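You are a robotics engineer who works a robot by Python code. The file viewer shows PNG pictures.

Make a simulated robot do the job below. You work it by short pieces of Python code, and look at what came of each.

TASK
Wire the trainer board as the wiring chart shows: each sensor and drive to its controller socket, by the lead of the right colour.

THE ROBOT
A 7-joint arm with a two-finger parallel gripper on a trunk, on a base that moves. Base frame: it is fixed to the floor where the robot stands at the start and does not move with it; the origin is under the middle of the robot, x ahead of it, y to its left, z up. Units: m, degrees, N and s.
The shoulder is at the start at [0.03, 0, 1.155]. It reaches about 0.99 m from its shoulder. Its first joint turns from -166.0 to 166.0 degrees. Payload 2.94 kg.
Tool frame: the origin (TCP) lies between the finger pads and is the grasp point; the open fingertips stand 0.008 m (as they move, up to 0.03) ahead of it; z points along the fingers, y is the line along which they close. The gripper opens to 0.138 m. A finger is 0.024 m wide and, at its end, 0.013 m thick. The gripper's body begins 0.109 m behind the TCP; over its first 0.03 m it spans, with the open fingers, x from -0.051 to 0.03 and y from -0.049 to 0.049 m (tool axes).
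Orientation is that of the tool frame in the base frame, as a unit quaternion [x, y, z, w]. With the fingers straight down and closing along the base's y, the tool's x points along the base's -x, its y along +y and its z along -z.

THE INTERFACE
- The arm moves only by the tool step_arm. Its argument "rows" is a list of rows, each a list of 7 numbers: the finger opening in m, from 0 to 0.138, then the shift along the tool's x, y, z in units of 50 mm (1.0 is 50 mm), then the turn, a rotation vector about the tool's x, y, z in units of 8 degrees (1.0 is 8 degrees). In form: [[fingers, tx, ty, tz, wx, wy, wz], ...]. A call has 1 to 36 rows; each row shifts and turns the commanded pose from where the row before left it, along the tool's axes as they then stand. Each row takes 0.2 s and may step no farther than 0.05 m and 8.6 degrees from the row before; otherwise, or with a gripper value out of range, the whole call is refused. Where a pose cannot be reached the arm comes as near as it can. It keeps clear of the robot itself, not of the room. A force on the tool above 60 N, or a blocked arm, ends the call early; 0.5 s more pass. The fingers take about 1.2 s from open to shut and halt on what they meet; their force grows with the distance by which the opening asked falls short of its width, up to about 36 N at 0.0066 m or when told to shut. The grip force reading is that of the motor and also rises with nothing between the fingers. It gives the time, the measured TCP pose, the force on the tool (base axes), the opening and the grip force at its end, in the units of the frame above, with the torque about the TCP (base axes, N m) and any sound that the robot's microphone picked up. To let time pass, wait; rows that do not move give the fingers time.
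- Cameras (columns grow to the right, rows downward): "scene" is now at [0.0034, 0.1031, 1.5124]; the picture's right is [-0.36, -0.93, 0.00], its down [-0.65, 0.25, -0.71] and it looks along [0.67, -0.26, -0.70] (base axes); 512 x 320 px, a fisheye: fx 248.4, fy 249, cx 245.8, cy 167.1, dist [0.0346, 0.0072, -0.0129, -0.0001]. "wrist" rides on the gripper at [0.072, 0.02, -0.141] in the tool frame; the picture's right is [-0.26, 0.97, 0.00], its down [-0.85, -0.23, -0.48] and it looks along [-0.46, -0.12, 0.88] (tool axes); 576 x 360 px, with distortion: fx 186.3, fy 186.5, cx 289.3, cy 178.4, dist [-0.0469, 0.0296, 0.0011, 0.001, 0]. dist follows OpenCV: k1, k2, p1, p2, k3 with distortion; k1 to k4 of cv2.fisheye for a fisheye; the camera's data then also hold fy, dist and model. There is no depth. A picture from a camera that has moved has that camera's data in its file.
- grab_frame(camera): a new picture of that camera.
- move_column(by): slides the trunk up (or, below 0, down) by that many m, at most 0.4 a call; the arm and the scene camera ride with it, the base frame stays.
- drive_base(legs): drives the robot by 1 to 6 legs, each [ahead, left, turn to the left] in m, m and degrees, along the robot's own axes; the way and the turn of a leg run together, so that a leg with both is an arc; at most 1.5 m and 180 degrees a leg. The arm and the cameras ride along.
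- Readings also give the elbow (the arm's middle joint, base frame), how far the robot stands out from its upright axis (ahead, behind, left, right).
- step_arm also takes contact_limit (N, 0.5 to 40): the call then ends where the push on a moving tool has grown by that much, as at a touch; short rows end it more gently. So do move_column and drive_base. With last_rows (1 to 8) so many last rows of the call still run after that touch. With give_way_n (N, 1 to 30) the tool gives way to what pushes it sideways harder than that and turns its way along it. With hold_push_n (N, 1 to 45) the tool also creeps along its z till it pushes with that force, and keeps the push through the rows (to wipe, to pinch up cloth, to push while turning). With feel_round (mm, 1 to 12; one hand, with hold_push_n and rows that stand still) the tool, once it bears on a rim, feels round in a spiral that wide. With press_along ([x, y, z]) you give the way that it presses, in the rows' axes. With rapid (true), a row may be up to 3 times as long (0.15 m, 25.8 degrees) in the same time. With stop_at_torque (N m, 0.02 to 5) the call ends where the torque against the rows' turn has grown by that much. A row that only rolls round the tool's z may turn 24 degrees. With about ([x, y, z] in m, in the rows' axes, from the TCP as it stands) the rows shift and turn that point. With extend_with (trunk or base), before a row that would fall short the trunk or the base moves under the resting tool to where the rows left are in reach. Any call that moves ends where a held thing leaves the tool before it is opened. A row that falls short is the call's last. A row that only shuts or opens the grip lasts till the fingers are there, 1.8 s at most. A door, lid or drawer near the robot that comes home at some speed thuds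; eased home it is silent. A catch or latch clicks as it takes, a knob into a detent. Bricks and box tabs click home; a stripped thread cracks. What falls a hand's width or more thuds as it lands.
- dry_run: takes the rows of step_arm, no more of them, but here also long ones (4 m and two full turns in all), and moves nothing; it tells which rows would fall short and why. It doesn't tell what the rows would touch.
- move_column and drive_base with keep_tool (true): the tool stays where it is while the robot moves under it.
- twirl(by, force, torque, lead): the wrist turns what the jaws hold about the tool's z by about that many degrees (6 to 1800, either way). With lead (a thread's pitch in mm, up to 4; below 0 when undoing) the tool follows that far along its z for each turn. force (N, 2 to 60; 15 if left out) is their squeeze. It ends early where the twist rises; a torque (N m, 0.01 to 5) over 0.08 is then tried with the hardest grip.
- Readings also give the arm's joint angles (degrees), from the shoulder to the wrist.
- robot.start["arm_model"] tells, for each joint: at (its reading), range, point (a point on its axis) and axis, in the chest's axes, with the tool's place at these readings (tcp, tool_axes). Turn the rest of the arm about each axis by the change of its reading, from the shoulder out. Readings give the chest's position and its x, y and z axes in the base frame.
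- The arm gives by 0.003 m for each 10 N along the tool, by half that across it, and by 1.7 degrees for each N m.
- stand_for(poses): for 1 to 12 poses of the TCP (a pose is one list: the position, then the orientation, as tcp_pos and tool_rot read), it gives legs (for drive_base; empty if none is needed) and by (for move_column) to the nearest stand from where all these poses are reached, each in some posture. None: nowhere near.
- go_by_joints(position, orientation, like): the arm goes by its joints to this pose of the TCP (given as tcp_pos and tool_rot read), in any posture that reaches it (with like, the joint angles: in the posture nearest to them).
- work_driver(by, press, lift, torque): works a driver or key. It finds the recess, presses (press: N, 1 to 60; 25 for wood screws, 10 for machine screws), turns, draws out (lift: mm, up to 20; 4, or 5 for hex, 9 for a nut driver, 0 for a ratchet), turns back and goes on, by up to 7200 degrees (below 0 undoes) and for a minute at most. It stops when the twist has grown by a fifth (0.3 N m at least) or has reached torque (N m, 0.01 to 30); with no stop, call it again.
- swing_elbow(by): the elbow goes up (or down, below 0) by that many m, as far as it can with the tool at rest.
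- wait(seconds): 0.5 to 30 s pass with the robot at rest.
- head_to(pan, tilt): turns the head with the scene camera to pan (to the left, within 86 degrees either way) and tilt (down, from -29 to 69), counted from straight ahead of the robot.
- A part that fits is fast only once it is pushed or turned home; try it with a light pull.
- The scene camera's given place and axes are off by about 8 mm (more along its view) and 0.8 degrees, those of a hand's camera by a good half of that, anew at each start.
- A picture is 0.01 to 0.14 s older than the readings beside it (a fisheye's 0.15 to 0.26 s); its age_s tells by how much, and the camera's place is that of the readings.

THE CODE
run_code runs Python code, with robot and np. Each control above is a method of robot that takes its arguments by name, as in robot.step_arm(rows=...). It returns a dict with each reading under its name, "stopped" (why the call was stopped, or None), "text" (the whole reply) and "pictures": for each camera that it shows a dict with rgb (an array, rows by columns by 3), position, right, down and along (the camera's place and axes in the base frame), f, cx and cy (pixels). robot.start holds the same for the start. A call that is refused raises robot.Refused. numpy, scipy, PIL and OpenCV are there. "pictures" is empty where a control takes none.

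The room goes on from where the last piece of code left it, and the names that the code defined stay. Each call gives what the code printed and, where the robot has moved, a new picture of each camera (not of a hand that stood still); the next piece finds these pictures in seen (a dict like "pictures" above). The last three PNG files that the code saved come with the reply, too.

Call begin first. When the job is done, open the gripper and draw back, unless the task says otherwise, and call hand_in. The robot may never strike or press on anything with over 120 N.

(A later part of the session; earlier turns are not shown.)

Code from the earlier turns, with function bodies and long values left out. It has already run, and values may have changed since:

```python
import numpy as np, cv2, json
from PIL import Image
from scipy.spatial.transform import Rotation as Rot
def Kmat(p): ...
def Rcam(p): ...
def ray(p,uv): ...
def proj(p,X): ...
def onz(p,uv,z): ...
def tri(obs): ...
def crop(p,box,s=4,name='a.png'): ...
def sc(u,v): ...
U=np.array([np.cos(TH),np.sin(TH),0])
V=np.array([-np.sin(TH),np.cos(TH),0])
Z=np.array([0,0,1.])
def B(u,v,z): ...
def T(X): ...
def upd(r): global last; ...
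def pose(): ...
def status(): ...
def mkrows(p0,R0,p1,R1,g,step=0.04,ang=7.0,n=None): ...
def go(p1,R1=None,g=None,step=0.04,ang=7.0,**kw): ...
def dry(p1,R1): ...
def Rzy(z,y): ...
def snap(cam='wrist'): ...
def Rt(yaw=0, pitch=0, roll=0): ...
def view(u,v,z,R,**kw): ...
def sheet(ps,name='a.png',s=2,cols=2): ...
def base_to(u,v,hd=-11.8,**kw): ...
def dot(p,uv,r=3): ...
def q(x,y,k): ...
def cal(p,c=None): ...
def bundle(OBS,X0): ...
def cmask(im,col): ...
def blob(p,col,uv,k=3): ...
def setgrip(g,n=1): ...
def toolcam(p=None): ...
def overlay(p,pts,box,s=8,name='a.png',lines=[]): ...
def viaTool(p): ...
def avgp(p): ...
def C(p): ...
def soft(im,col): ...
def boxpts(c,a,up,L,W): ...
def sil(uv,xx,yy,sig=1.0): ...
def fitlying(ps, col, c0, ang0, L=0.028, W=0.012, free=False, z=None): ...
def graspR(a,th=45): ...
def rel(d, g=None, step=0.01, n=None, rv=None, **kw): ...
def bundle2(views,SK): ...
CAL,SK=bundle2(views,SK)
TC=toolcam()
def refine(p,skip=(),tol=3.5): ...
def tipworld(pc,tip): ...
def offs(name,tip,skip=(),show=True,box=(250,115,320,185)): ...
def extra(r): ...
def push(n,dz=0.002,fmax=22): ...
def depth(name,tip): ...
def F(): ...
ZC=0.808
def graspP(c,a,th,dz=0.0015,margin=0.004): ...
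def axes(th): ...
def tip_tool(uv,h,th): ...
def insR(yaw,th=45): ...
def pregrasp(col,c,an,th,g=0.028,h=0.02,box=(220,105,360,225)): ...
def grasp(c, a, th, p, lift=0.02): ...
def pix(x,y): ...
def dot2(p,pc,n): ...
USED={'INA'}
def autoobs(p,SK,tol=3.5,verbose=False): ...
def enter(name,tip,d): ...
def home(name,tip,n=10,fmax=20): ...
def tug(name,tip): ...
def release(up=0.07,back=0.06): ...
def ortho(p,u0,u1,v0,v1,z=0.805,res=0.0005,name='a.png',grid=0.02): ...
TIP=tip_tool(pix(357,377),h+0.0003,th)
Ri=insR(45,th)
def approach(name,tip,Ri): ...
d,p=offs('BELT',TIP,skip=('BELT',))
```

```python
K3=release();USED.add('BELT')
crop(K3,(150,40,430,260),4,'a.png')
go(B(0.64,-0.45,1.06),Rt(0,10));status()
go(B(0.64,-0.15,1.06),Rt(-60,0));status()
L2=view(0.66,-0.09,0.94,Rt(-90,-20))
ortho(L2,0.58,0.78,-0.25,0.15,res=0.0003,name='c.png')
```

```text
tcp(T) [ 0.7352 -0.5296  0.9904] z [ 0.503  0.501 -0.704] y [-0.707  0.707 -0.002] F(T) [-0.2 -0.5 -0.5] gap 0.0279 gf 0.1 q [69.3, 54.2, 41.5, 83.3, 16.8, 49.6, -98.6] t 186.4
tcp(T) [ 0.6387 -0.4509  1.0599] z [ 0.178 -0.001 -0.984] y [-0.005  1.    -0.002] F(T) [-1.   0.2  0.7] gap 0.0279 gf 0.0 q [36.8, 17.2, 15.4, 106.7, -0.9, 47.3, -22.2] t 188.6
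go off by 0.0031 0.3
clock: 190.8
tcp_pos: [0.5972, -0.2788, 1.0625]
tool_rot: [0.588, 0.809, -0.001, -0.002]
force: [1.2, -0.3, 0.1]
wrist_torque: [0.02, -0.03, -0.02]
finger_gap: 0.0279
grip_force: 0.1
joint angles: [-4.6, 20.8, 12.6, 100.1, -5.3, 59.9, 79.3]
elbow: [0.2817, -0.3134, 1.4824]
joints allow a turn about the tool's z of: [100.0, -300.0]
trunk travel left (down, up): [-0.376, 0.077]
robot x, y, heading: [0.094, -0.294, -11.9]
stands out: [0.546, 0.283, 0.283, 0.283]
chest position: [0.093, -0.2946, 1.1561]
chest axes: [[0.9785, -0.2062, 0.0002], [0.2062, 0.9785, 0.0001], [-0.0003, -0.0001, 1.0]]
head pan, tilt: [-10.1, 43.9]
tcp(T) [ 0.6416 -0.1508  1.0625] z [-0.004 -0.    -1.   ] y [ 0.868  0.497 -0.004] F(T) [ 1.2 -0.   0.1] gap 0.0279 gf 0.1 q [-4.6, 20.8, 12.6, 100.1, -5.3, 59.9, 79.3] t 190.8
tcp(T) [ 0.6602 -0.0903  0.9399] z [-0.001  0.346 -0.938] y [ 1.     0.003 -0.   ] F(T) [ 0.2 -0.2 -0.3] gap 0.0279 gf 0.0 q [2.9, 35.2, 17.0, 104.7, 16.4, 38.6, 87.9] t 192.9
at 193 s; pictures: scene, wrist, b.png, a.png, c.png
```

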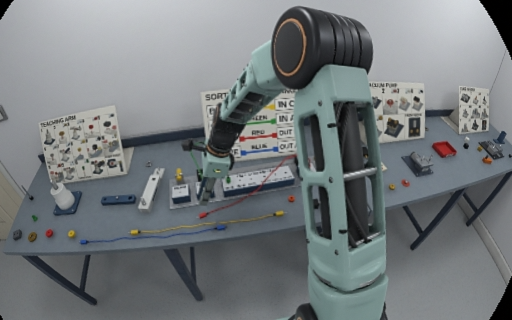

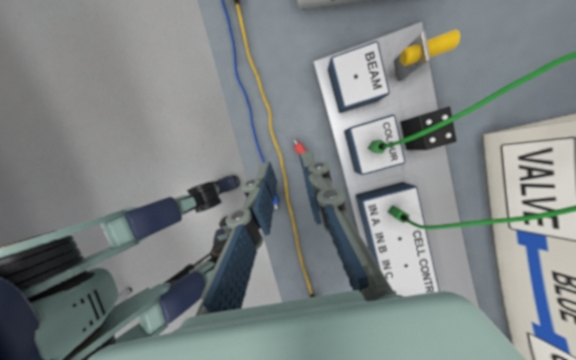

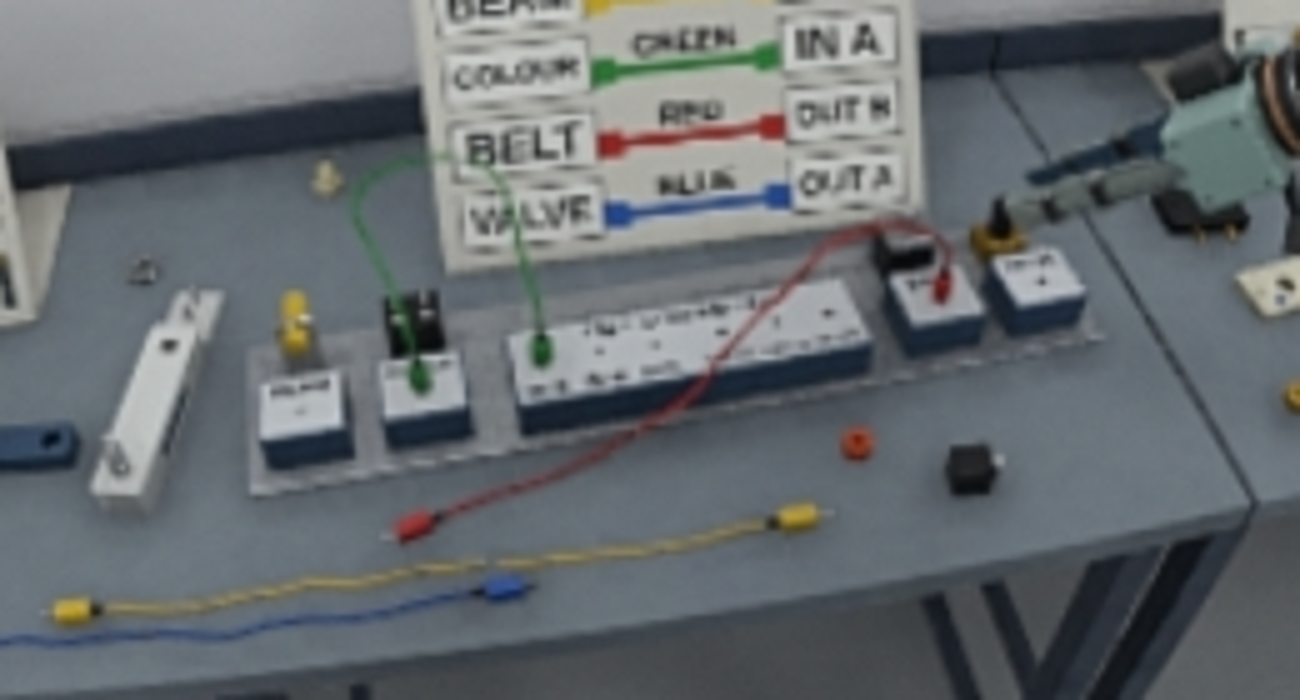

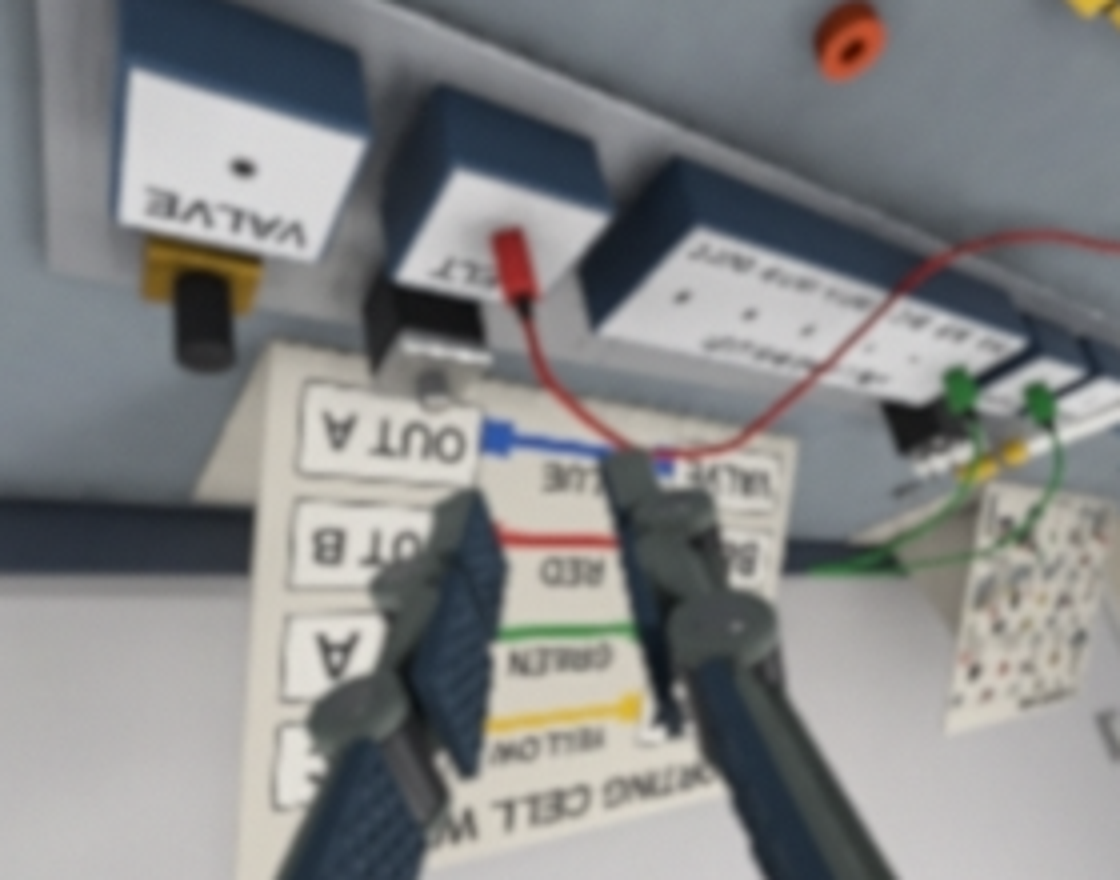

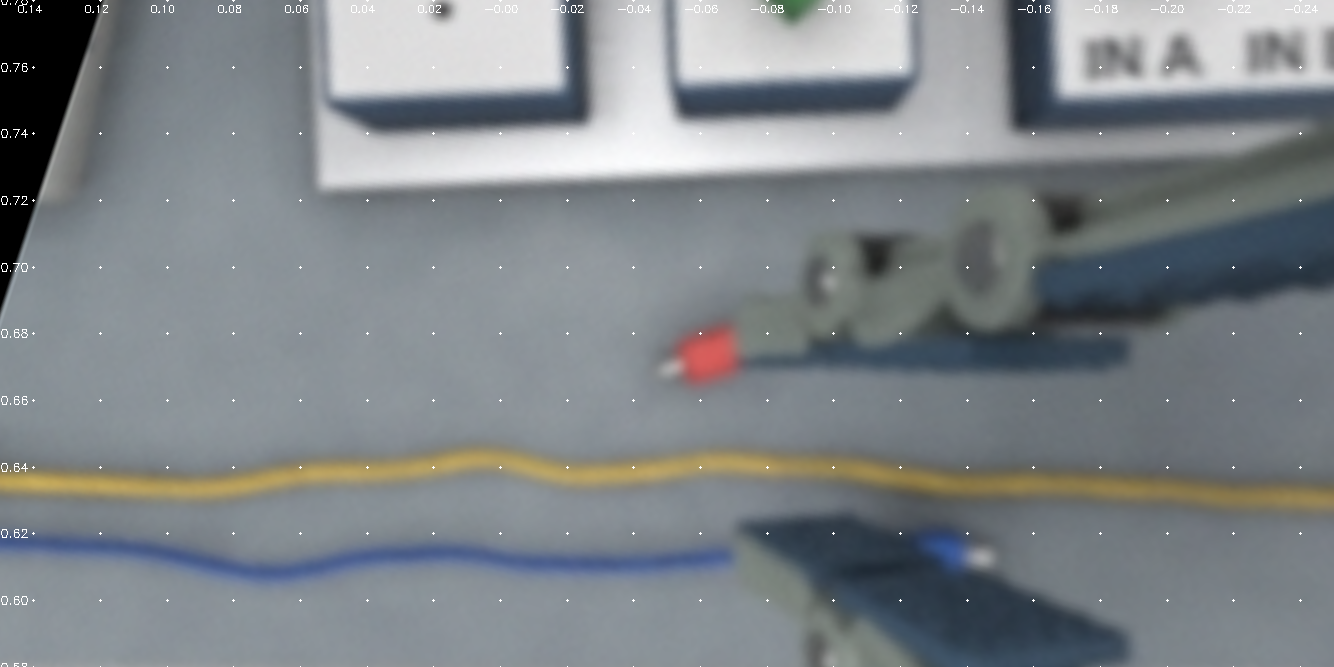

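```python
a=B(np.cos(np.radians(100)),np.sin(np.radians(100)),0)
R=graspR(a,55)
go(graspP(B(0.675,-0.067,ZC),a,55)+Z*0.05,R);upd(robot.wait(seconds=0.5));status()
L3=snap()
rc,ra,an=fitlying([L3],'r',B(0.675,-0.067,ZC),104,L=0.024,W=0.0125,z=ZC)
box=(255,135,325,205)
Image.fromarray(np.hstack([overlay(L3,[],box,11,None),overlay(L3,list(proj(C(L3),boxpts(rc,ra,Z,0.024,0.0125))),box,11,None)])).save('a.png')
```

```text
tcp(T) [ 0.6793 -0.0834  0.8818] z [-0.096  0.565 -0.819] y [0.985 0.17  0.002] F(T) [-1.1 -0.2  0.1] gap 0.0279 gf 0.0 q [15.4, 52.1, 26.5, 95.8, 21.3, 42.0, 65.8] t 194.6
plug r [ 0.6752 -0.0676  0.808 ] ang 106.7 L,W 0.024 0.0125 rms 0.077
at 195 s; pictures: scene, wrist, a.png
```

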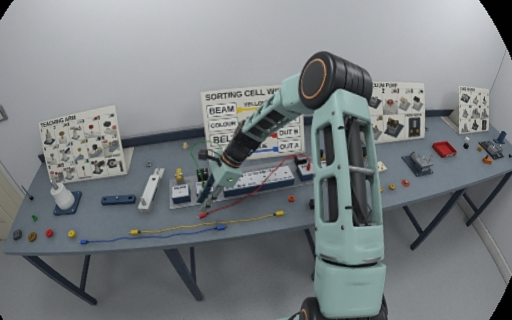

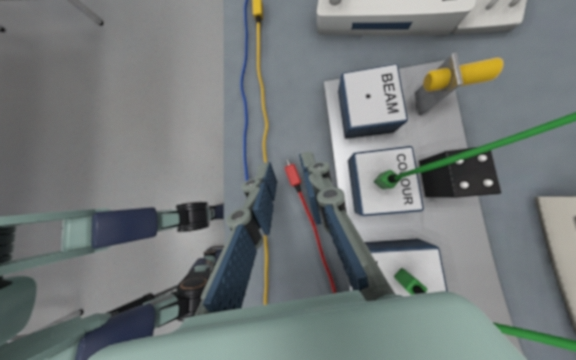

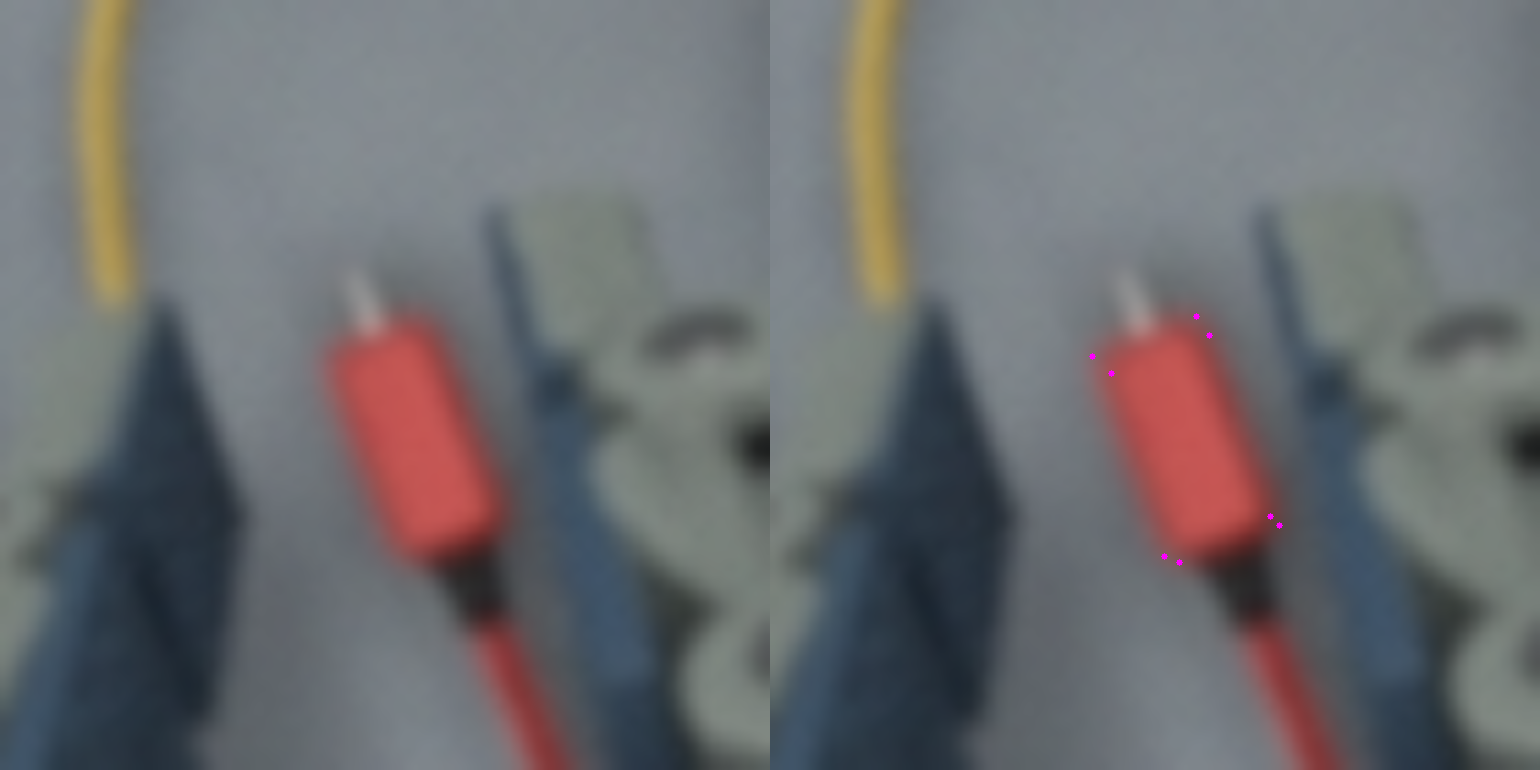

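```python
th=50
a=B(np.cos(np.radians(103)),np.sin(np.radians(103)),0)
go(graspP(rc,a,th)+Z*0.02,graspR(a,th),g=0.026,step=0.01,contact_limit=5);upd(robot.wait(seconds=0.5));status()
p=snap()
rc,ra,an=fitlying([p],'r',rc,an,L=0.024,W=0.0125,z=ZC)
h,p1,p2=grasp(rc,a,th,p)
```

```text
tcp(T) [ 0.6778 -0.0857  0.8505] z [-0.15   0.627 -0.765] y [ 0.974  0.227 -0.005] F(T) [-0.3  0.4  0.6] gap 0.0254 gf 0.0 q [18.0, 59.6, 27.9, 91.1, 21.2, 45.4, 59.6] t 196.8
plug r [ 0.6755 -0.0668  0.808 ] ang 106.3 L,W 0.024 0.0125 rms 0.067
tcp(T) [ 0.6788 -0.0838  0.8312] z [-0.15   0.627 -0.765] y [ 0.974  0.227 -0.005] F(T) [-0.2  0.7 -0.6] gap 0.0131 gf 36.0 q [17.4, 62.2, 27.4, 89.8, 21.0, 44.4, 58.7] t 200.7
tcp(T) [ 0.6781 -0.0853  0.8501] z [-0.151  0.627 -0.765] y [ 0.973  0.23  -0.004] F(T) [ 1.  -0.1 -0.3] gap 0.0131 gf 36.1 q [17.7, 59.7, 27.7, 90.8, 21.4, 45.6, 59.6] t 202.2
h 0.02287857589753206
at 202 s; pictures: scene, wrist, a.png
```

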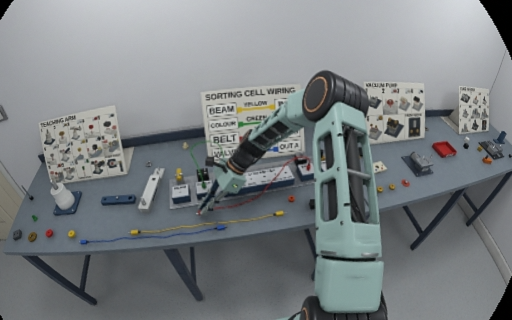

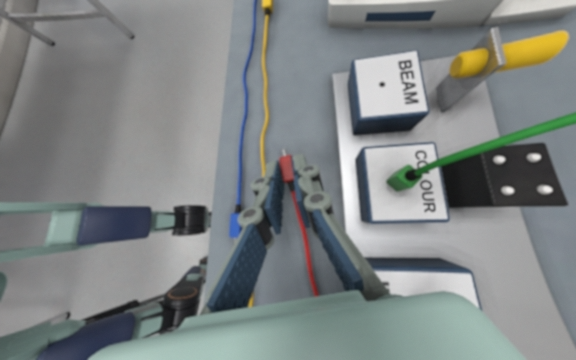

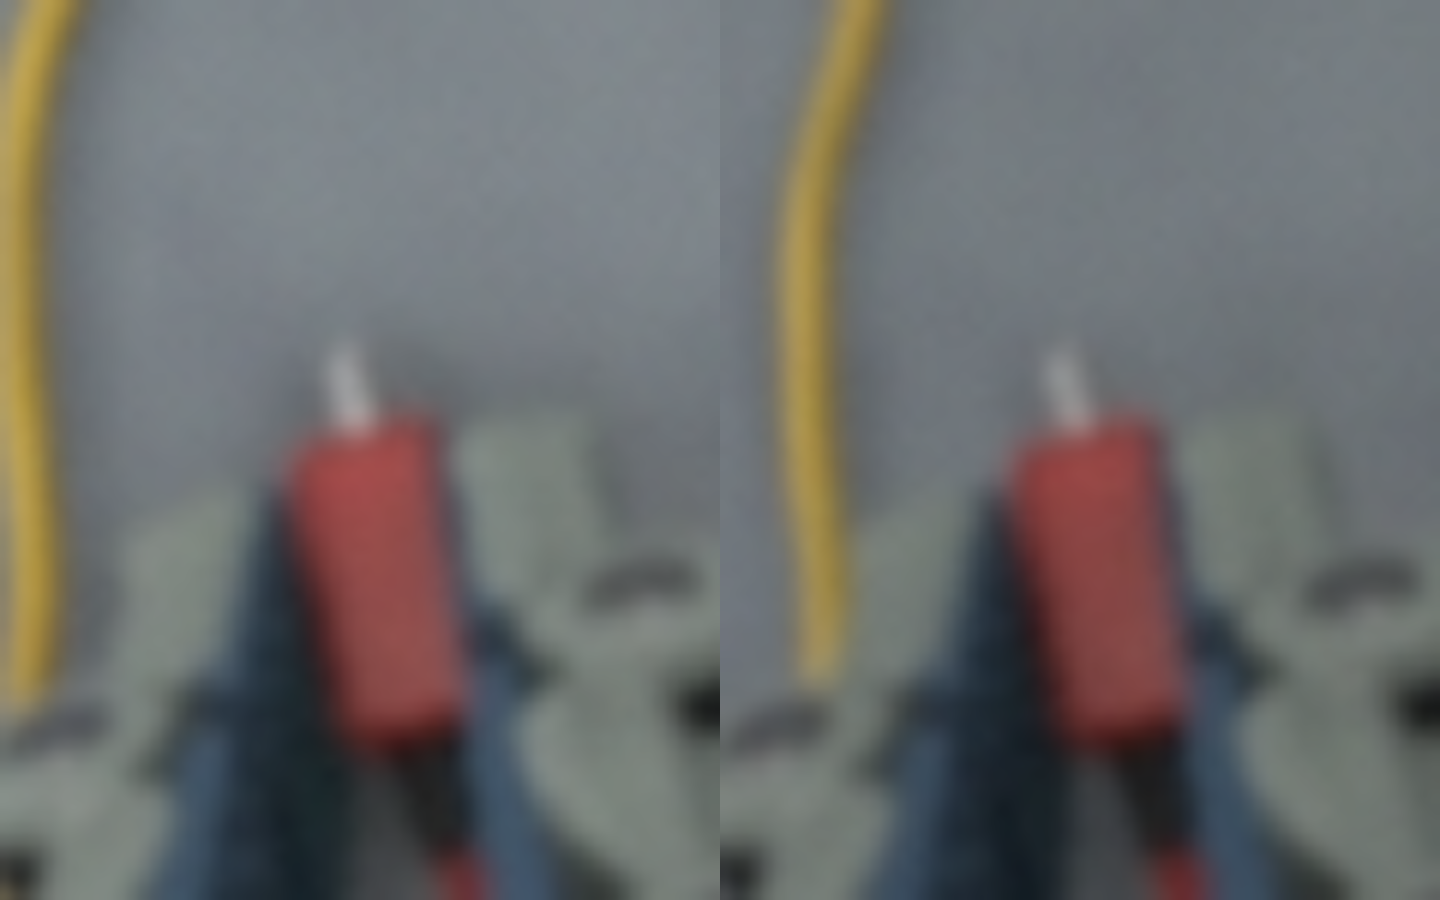

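```python
TIP=tip_tool(pix(341,342),h+0.0007,th);print(TIP,TIP@axes(th)[0])
p,R=pose()
go(B(0.66,-0.12,0.90),R,step=0.02);status()
Ri=insR(-45,th)
print(dry(B(0.68,-0.23,0.95),Ri))
go(B(0.68,-0.23,0.95),Ri,ang=5);status()
sc_=snap('scene');crop(sc_,(90,110,370,260),5,'c.png')
d,p=approach('OUTB',TIP,Ri)
sc_=snap('scene');crop(sc_,(90,110,370,260),5,'b.png')
```

```text
[0.01596283 0.00015606 0.04417405] 0.04062276299976216
tcp(T) [ 0.6623 -0.1187  0.901 ] z [-0.154  0.626 -0.765] y [ 0.973  0.23  -0.007] F(T) [ 0.2  0.  -1. ] gap 0.0131 gf 35.9 q [23.3, 51.9, 29.2, 96.8, 21.3, 49.0, 59.0] t 203.5
every row is in reach
go off by 0.0033 0.2
clock: 207.8
tcp_pos: [0.6163, -0.3651, 0.9522]
tool_rot: [0.432, 0.797, -0.201, 0.373]
force: [-0.7, -0.5, 0.3]
wrist_torque: [-0.03, 0.01, 0.03]
finger_gap: 0.0131
grip_force: 35.8
joint angles: [-65.2, 43.6, -43.4, 123.3, -64.2, 22.9, 139.1]
elbow: [0.2986, -0.1054, 1.3986]
joints allow a turn about the tool's z of: [150.0, -320.0]
trunk travel left (down, up): [-0.376, 0.077]
robot x, y, heading: [0.094, -0.294, -11.9]
stands out: [0.56, 0.283, 0.301, 0.283]
chest position: [0.0933, -0.2945, 1.1561]
chest axes: [[0.9785, -0.2062, 0.0], [0.2062, 0.9785, 0.0], [0.0, 0.0, 1.0]]
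head pan, tilt: [-10.1, 43.9]
tcp(T) [ 0.6779 -0.2314  0.9522] z [ 0.543 -0.542 -0.641] y [0.708 0.706 0.002] F(T) [-0.6 -0.6  0.3] gap 0.0131 gf 35.8 q [-65.2, 43.6, -43.4, 123.3, -64.2, 22.9, 139.1] t 207.8
tcp(T) [ 0.7673 -0.3347  0.9021] z [ 0.54  -0.549 -0.638] y [ 0.71   0.705 -0.005] F(T) [0.  0.4 0.1] gap 0.0131 gf 36.0 q [-52.8, 63.2, -53.2, 111.9, -69.3, 2.4, 143.1] t 212.1
holes ['INC', 'OUTA', 'OUTB', 'OUTC'] res 0.07 corr [-0.5 -0.3 -0.3] [-0.02  0.   -0.13]
hole - tip (bench, mm) [  0.09   0.3  -15.15]
tcp(T) [ 0.7678 -0.3347  0.894 ] z [ 0.54  -0.549 -0.638] y [ 0.71   0.705 -0.005] F(T) [ 0.2  0.8 -0.4] gap 0.0131 gf 35.8 q [-53.5, 65.5, -54.1, 111.6, -68.3, 0.8, 144.0] t 213.5
holes ['INC', 'OUTA', 'OUTB', 'OUTC'] res 0.1 corr [-0.9 -0.7 -0.1] [ 0.03  0.04 -0.19]
hole - tip (bench, mm) [ 0.09  0.52 -6.44]
at 214 s; pictures: scene, wrist, c.png, a.png, b.png
```

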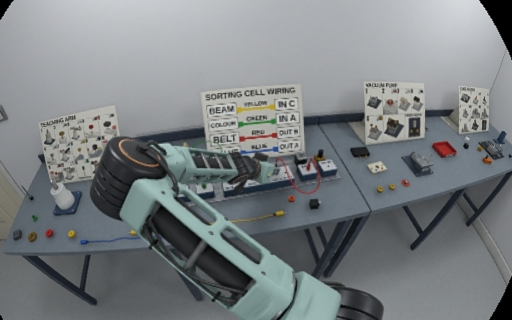

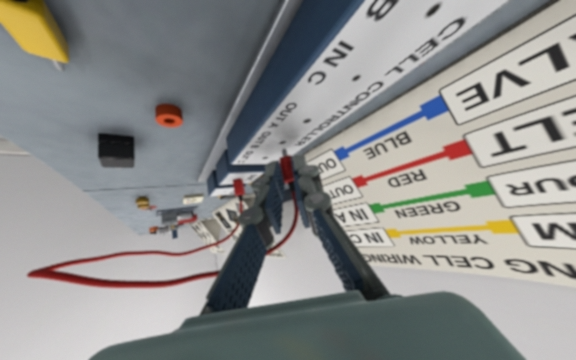

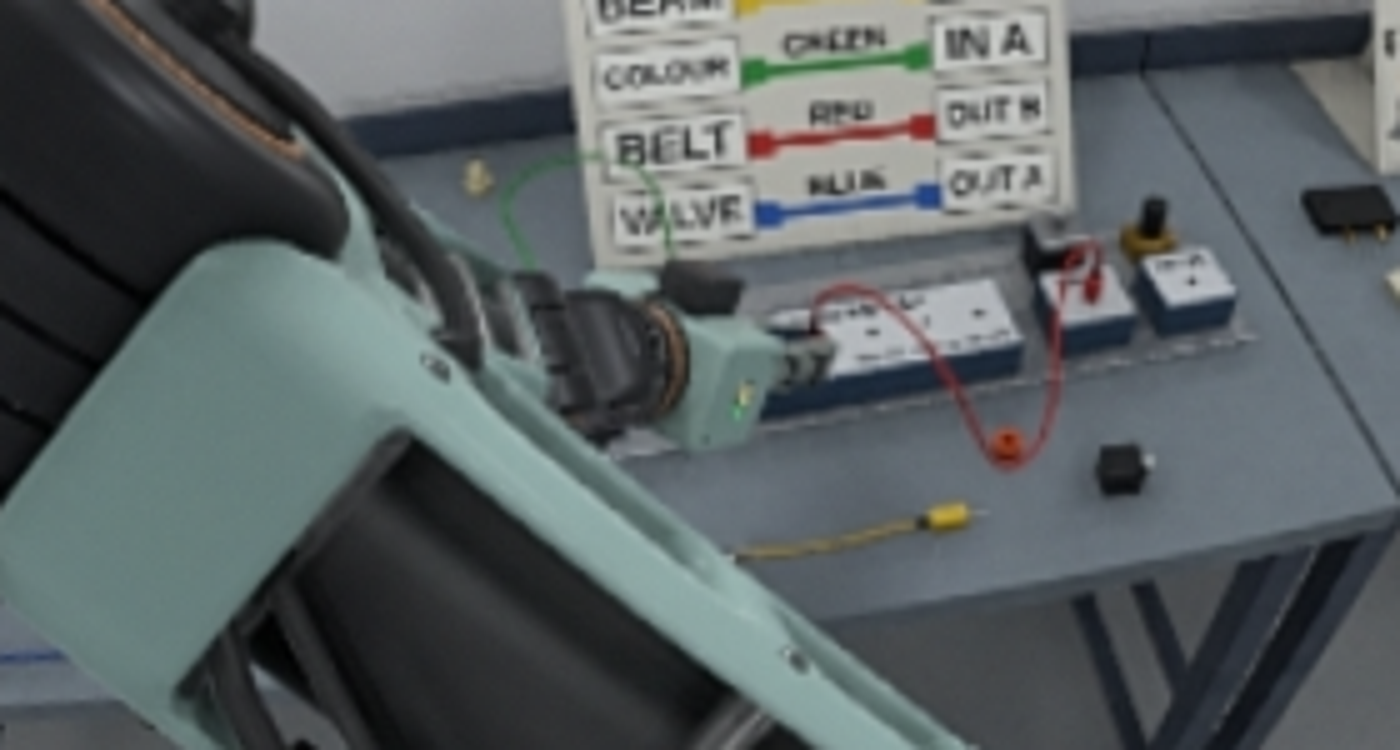

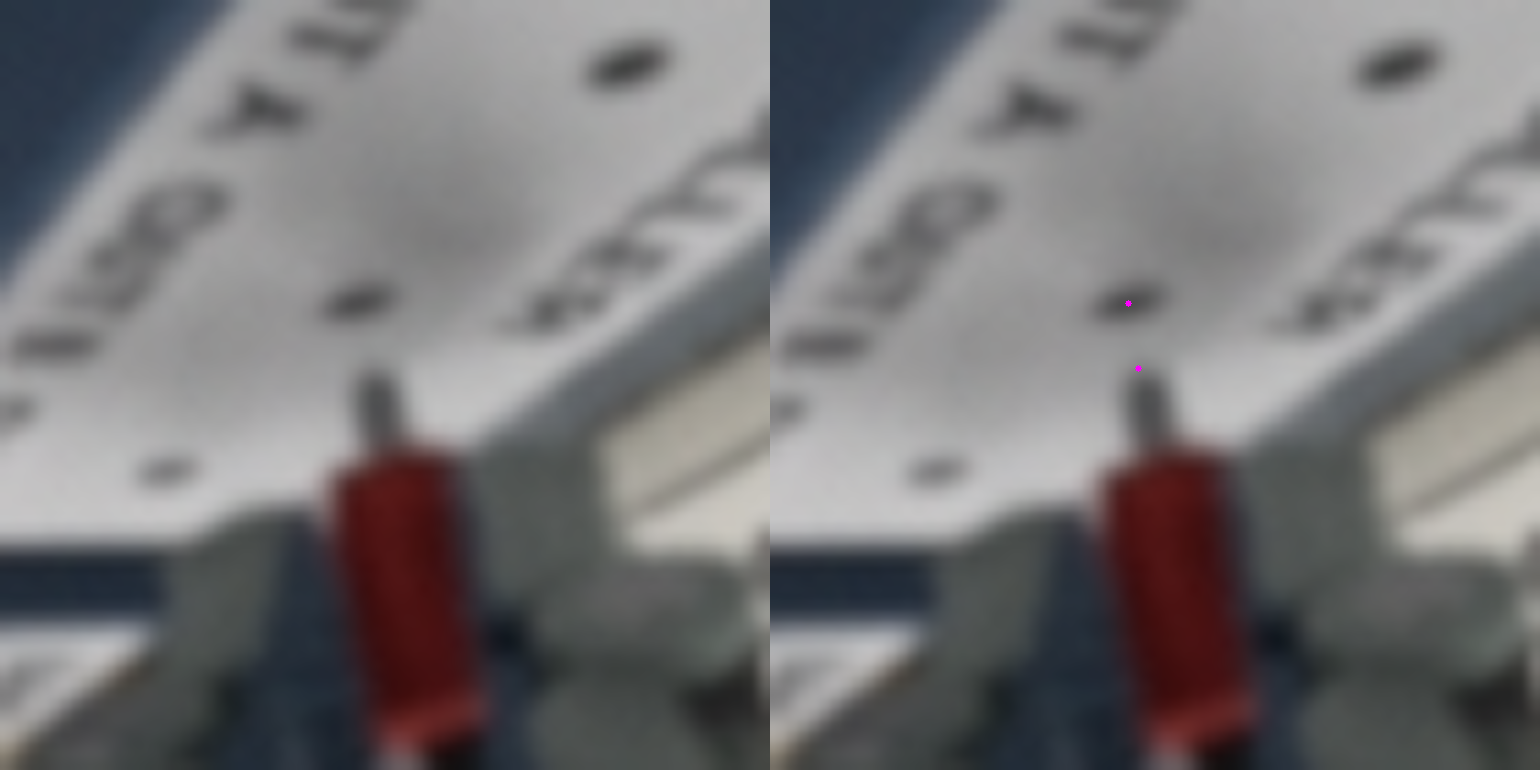

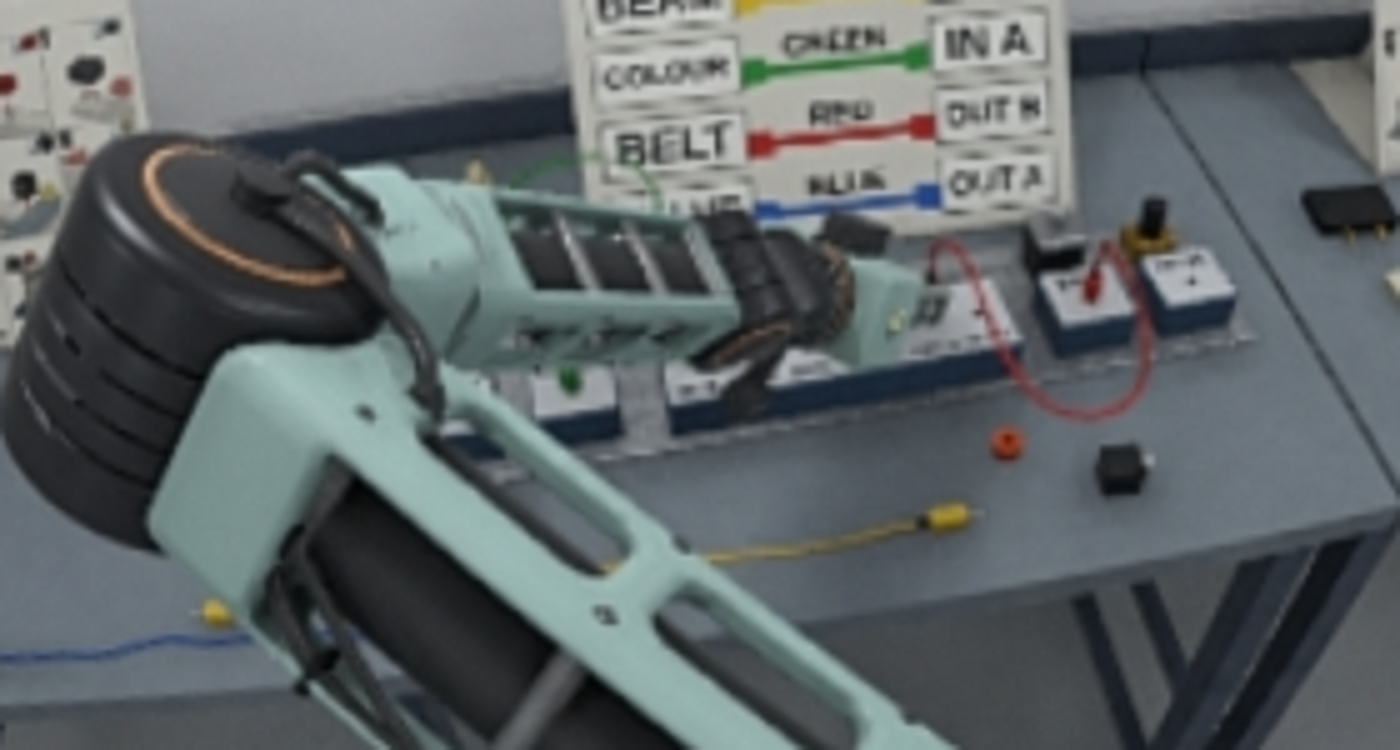

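```python
rel(Z*0.05,step=0.02)
Rf=Rot.from_rotvec(V*np.radians(45)).as_matrix()@Ri
print(T(Rf@axes(th)[0]),T(Rf[:,2]))
print(dry(B(0.79,-0.30,1.0),Rf))
go(B(0.79,-0.30,1.0),Rf,step=0.015,ang=4);upd(robot.wait(seconds=1.0));status()
sc_=snap('scene');crop(sc_,(170,80,370,230),6,'b.png')
```

```text
[-7.07106781e-01  1.17032060e-18 -7.07106781e-01] [-0.07149726 -0.54167522 -0.8375417 ]
every row is in reach
tcp(T) [ 0.7915 -0.3006  0.9984] z [-0.07  -0.541 -0.838] y [ 0.497  0.71  -0.499] F(T) [-0.5  0.3 -0.8] gap 0.0131 gf 35.7 q [-11.9, 53.2, -2.6, 62.1, -30.0, 77.5, 51.0] t 218.7
at 219 s; pictures: scene, wrist, b.png
```

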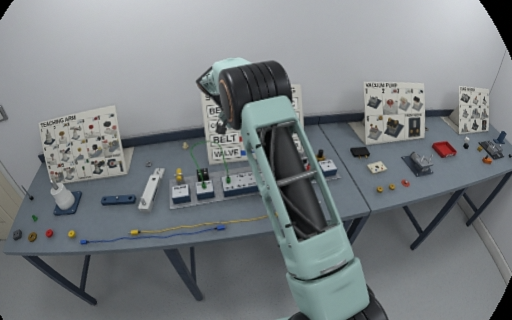

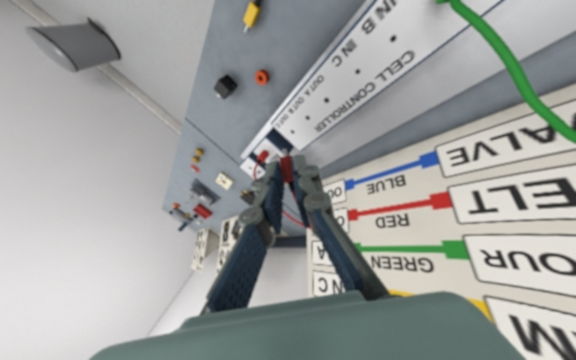

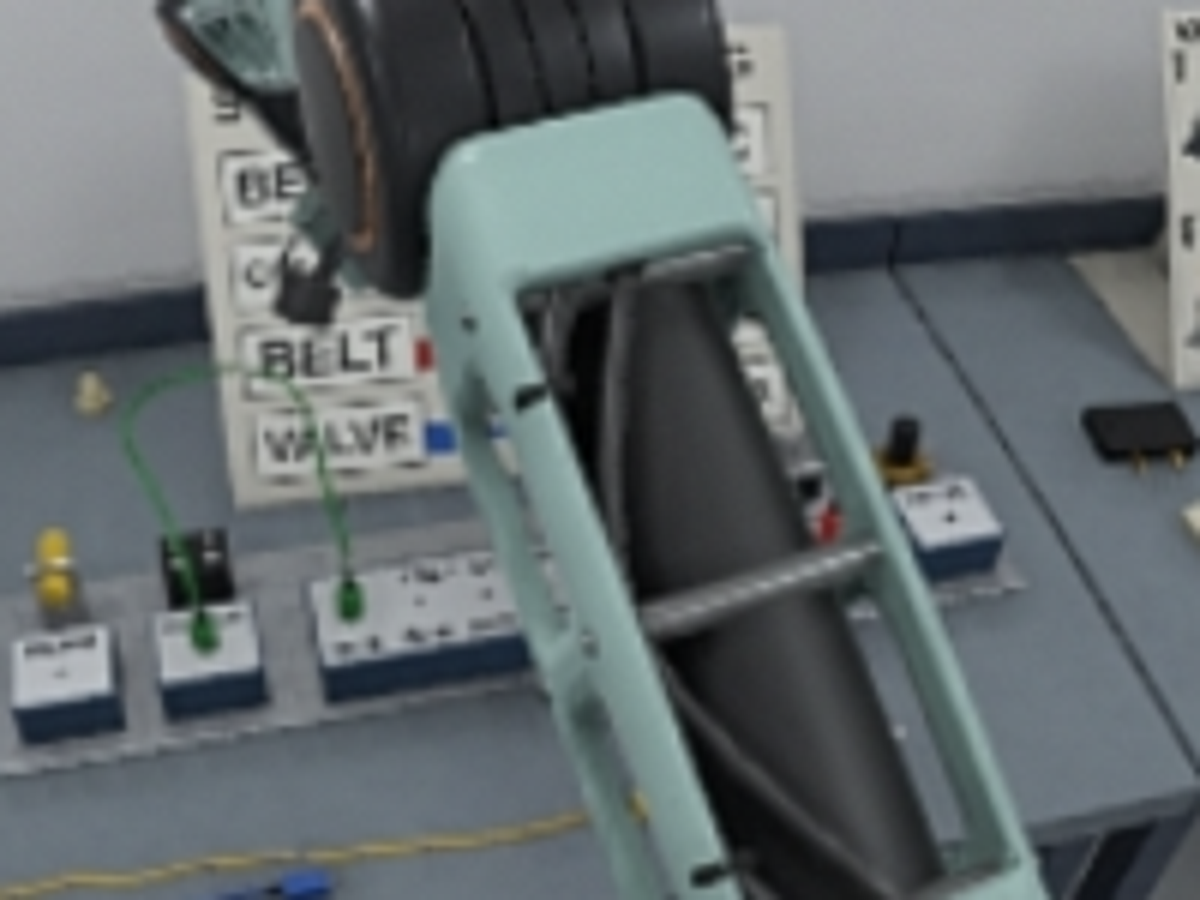

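```python
Ri=insR(-55,th)
Rm=Rot.from_rotvec(V*np.radians(20)).as_matrix()@Ri
Pm=SK['OUTB']+Z*0.05-Rm@TIP
print(T(Pm+Rm@TC['position']),dry(Pm,Rm))
go(Pm,Rm,step=0.015,ang=4);status()
d,p=approach('OUTB',TIP,Ri)
sc_=snap('scene');crop(sc_,(170,80,370,230),6,'b.png')
```

```text
[ 0.72881595 -0.19220049  0.99273594] every row is in reach
tcp(T) [ 0.7845 -0.3334  0.9385] z [ 0.2   -0.624 -0.755] y [ 0.769  0.578 -0.273] F(T) [-0.6  0.9  0.8] gap 0.0131 gf 35.8 q [-21.1, 49.2, -14.5, 87.7, -42.2, 47.8, 89.5] t 220.7
tcp(T) [ 0.7691 -0.3313  0.9002] z [ 0.44  -0.626 -0.644] y [0.82  0.573 0.004] F(T) [-0.4  0.3  0.3] gap 0.0131 gf 35.5 q [-39.8, 54.9, -34.3, 104.6, -60.7, 24.0, 132.9] t 224.0
holes ['INC', 'OUTA', 'OUTB', 'OUTC'] res 0.09 corr [-0.9 -0.5  0.2] [-0.01  0.06 -0.15]
hole - tip (bench, mm) [  1.42  -0.53 -13.04]
tcp(T) [ 0.7704 -0.332   0.8941] z [ 0.44  -0.626 -0.644] y [0.82  0.573 0.004] F(T) [-0.3  0.4  0.3] gap 0.0131 gf 36.0 q [-39.8, 55.9, -34.4, 104.2, -60.7, 23.6, 133.4] t 225.4
holes ['INC', 'OUTA', 'OUTB'] res 0.09 corr [-0.8 -0.3 -0. ] [-0.06 -0.   -0.12]
hole - tip (bench, mm) [ 0.24  0.16 -7.14]
at 225 s; pictures: scene, wrist, a.png, b.png
```

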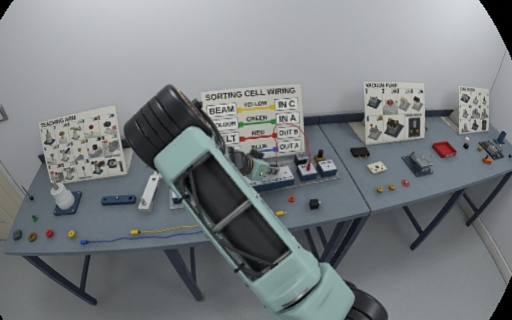

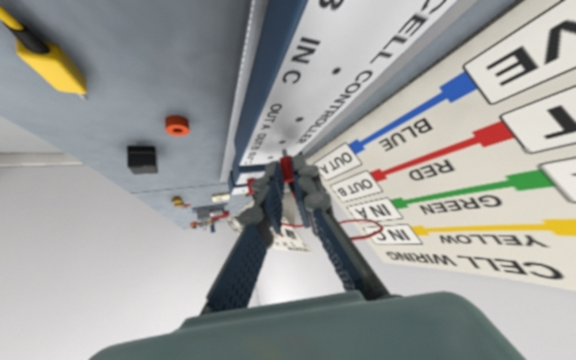

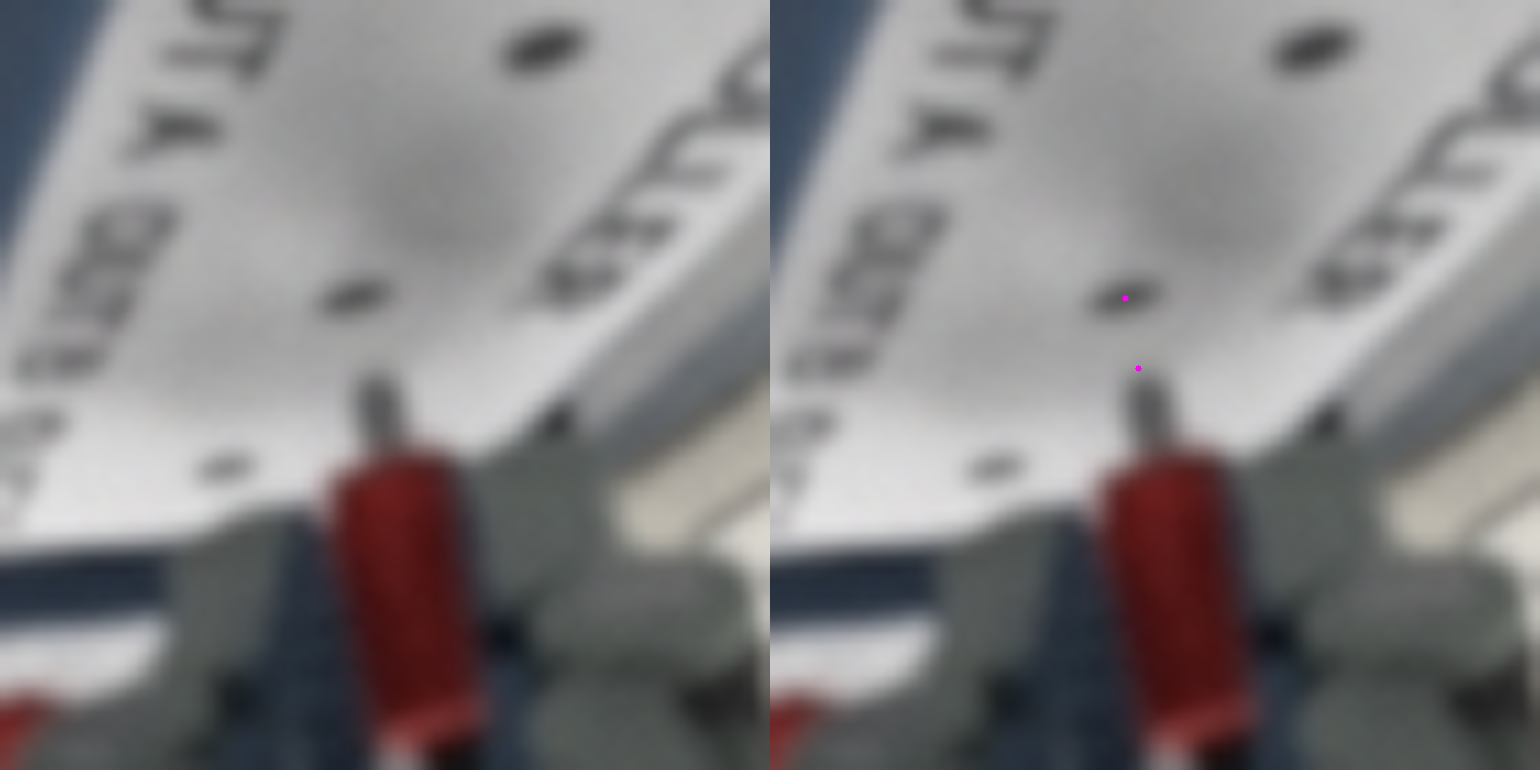

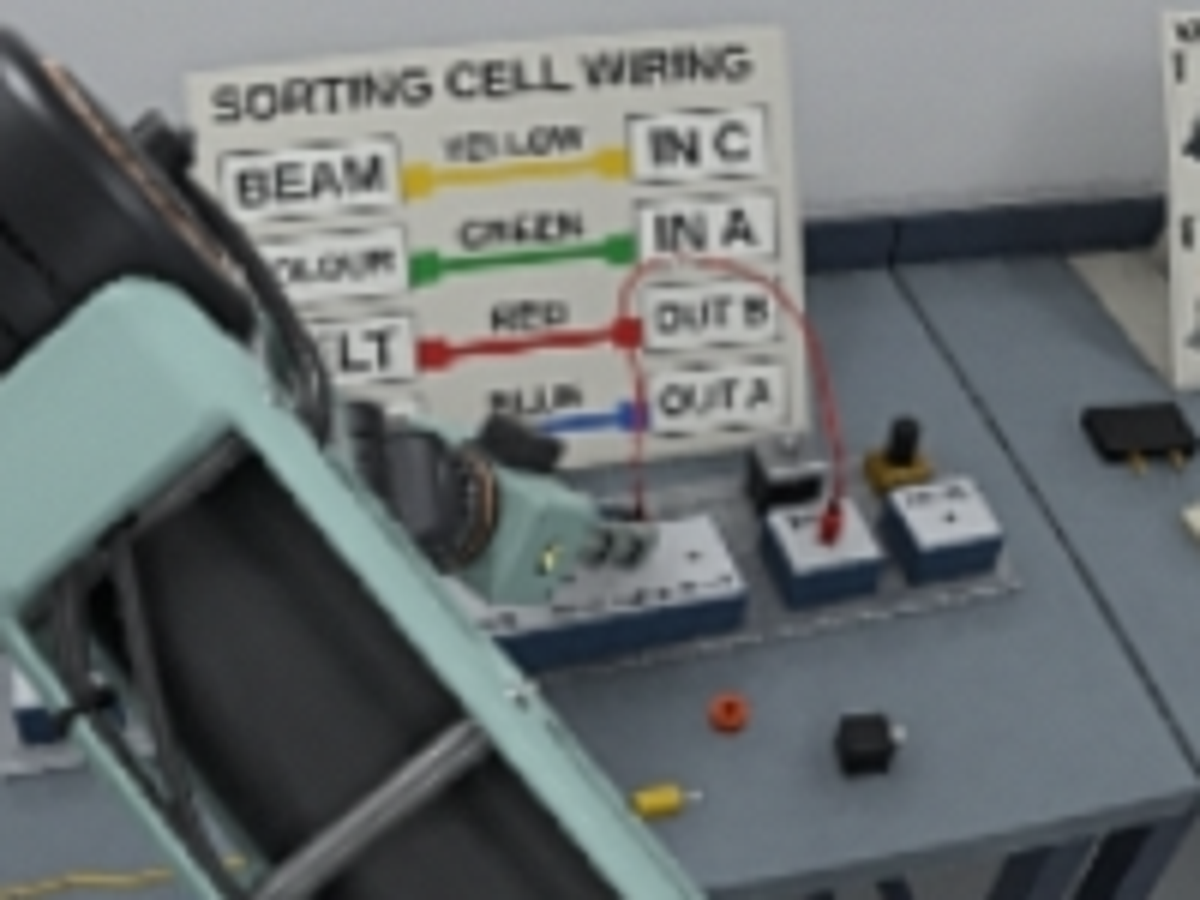

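```python
TIP=TIP+np.array([0,0.0004,0]); d=d-pose()[1]@np.array([0,0.0004,0])
d,p=enter('OUTB',TIP,d)
if d[2]>0.0012:
    if home('OUTB',TIP): tug('OUTB',TIP)
    d,p=offs('OUTB',TIP,skip=('OUTB',))
```

```text
STOPPED: stopped in row 8: the force on the tool changed by as much as was asked; the commanded pose now lies on the row's line, as far along as the tool got
[ 0.1  1.8 -1.1] ["stopped in row 8: the force on the tool changed by as much as was asked; the commanded pose now lies on the row's line, as far along as the tool got"]
holes ['INC', 'OUTA'] res 0.08 corr [-0.8 -0.9 -0.1] [ 0.03  0.03 -0.14]
hole - tip (bench, mm) [-0.05 -0.37  3.51]
0.8839 [-0.7  2.4  4. ] []
0.8819 [-0.1  2.8  6.2] []
0.8816 [-1.   4.   7.8] []
0.8803 [-3.2  2.9  9.8] []
0.8805 [-1.3  3.  12. ] []
0.8763 [-1.1  1.9  9. ] ['heard: snap']
0.876 [-0.8  2.4 13.5] []
holes ['INB', 'INC', 'OUTA'] res 0.14 corr [-0.7 -0.2  0.2] [-0.12  0.17 -0.18]
snap True depth [-0.04 -0.39 10.07]
holes ['INB', 'INC', 'OUTA'] res 0.11 corr [-1.  -0.2 -0.2] [-0.14  0.12 -0.21]
pull [ 3.  -0.1 -1.3] [ 0.15 -0.44 10.04]
holes ['INB', 'INC', 'OUTA'] res 0.09 corr [-0.8 -0.1 -0.1] [-0.09  0.07 -0.14]
hole - tip (bench, mm) [-0.07 -0.49 10.1 ]
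at 239 s; pictures: scene, wrist, a.png
```

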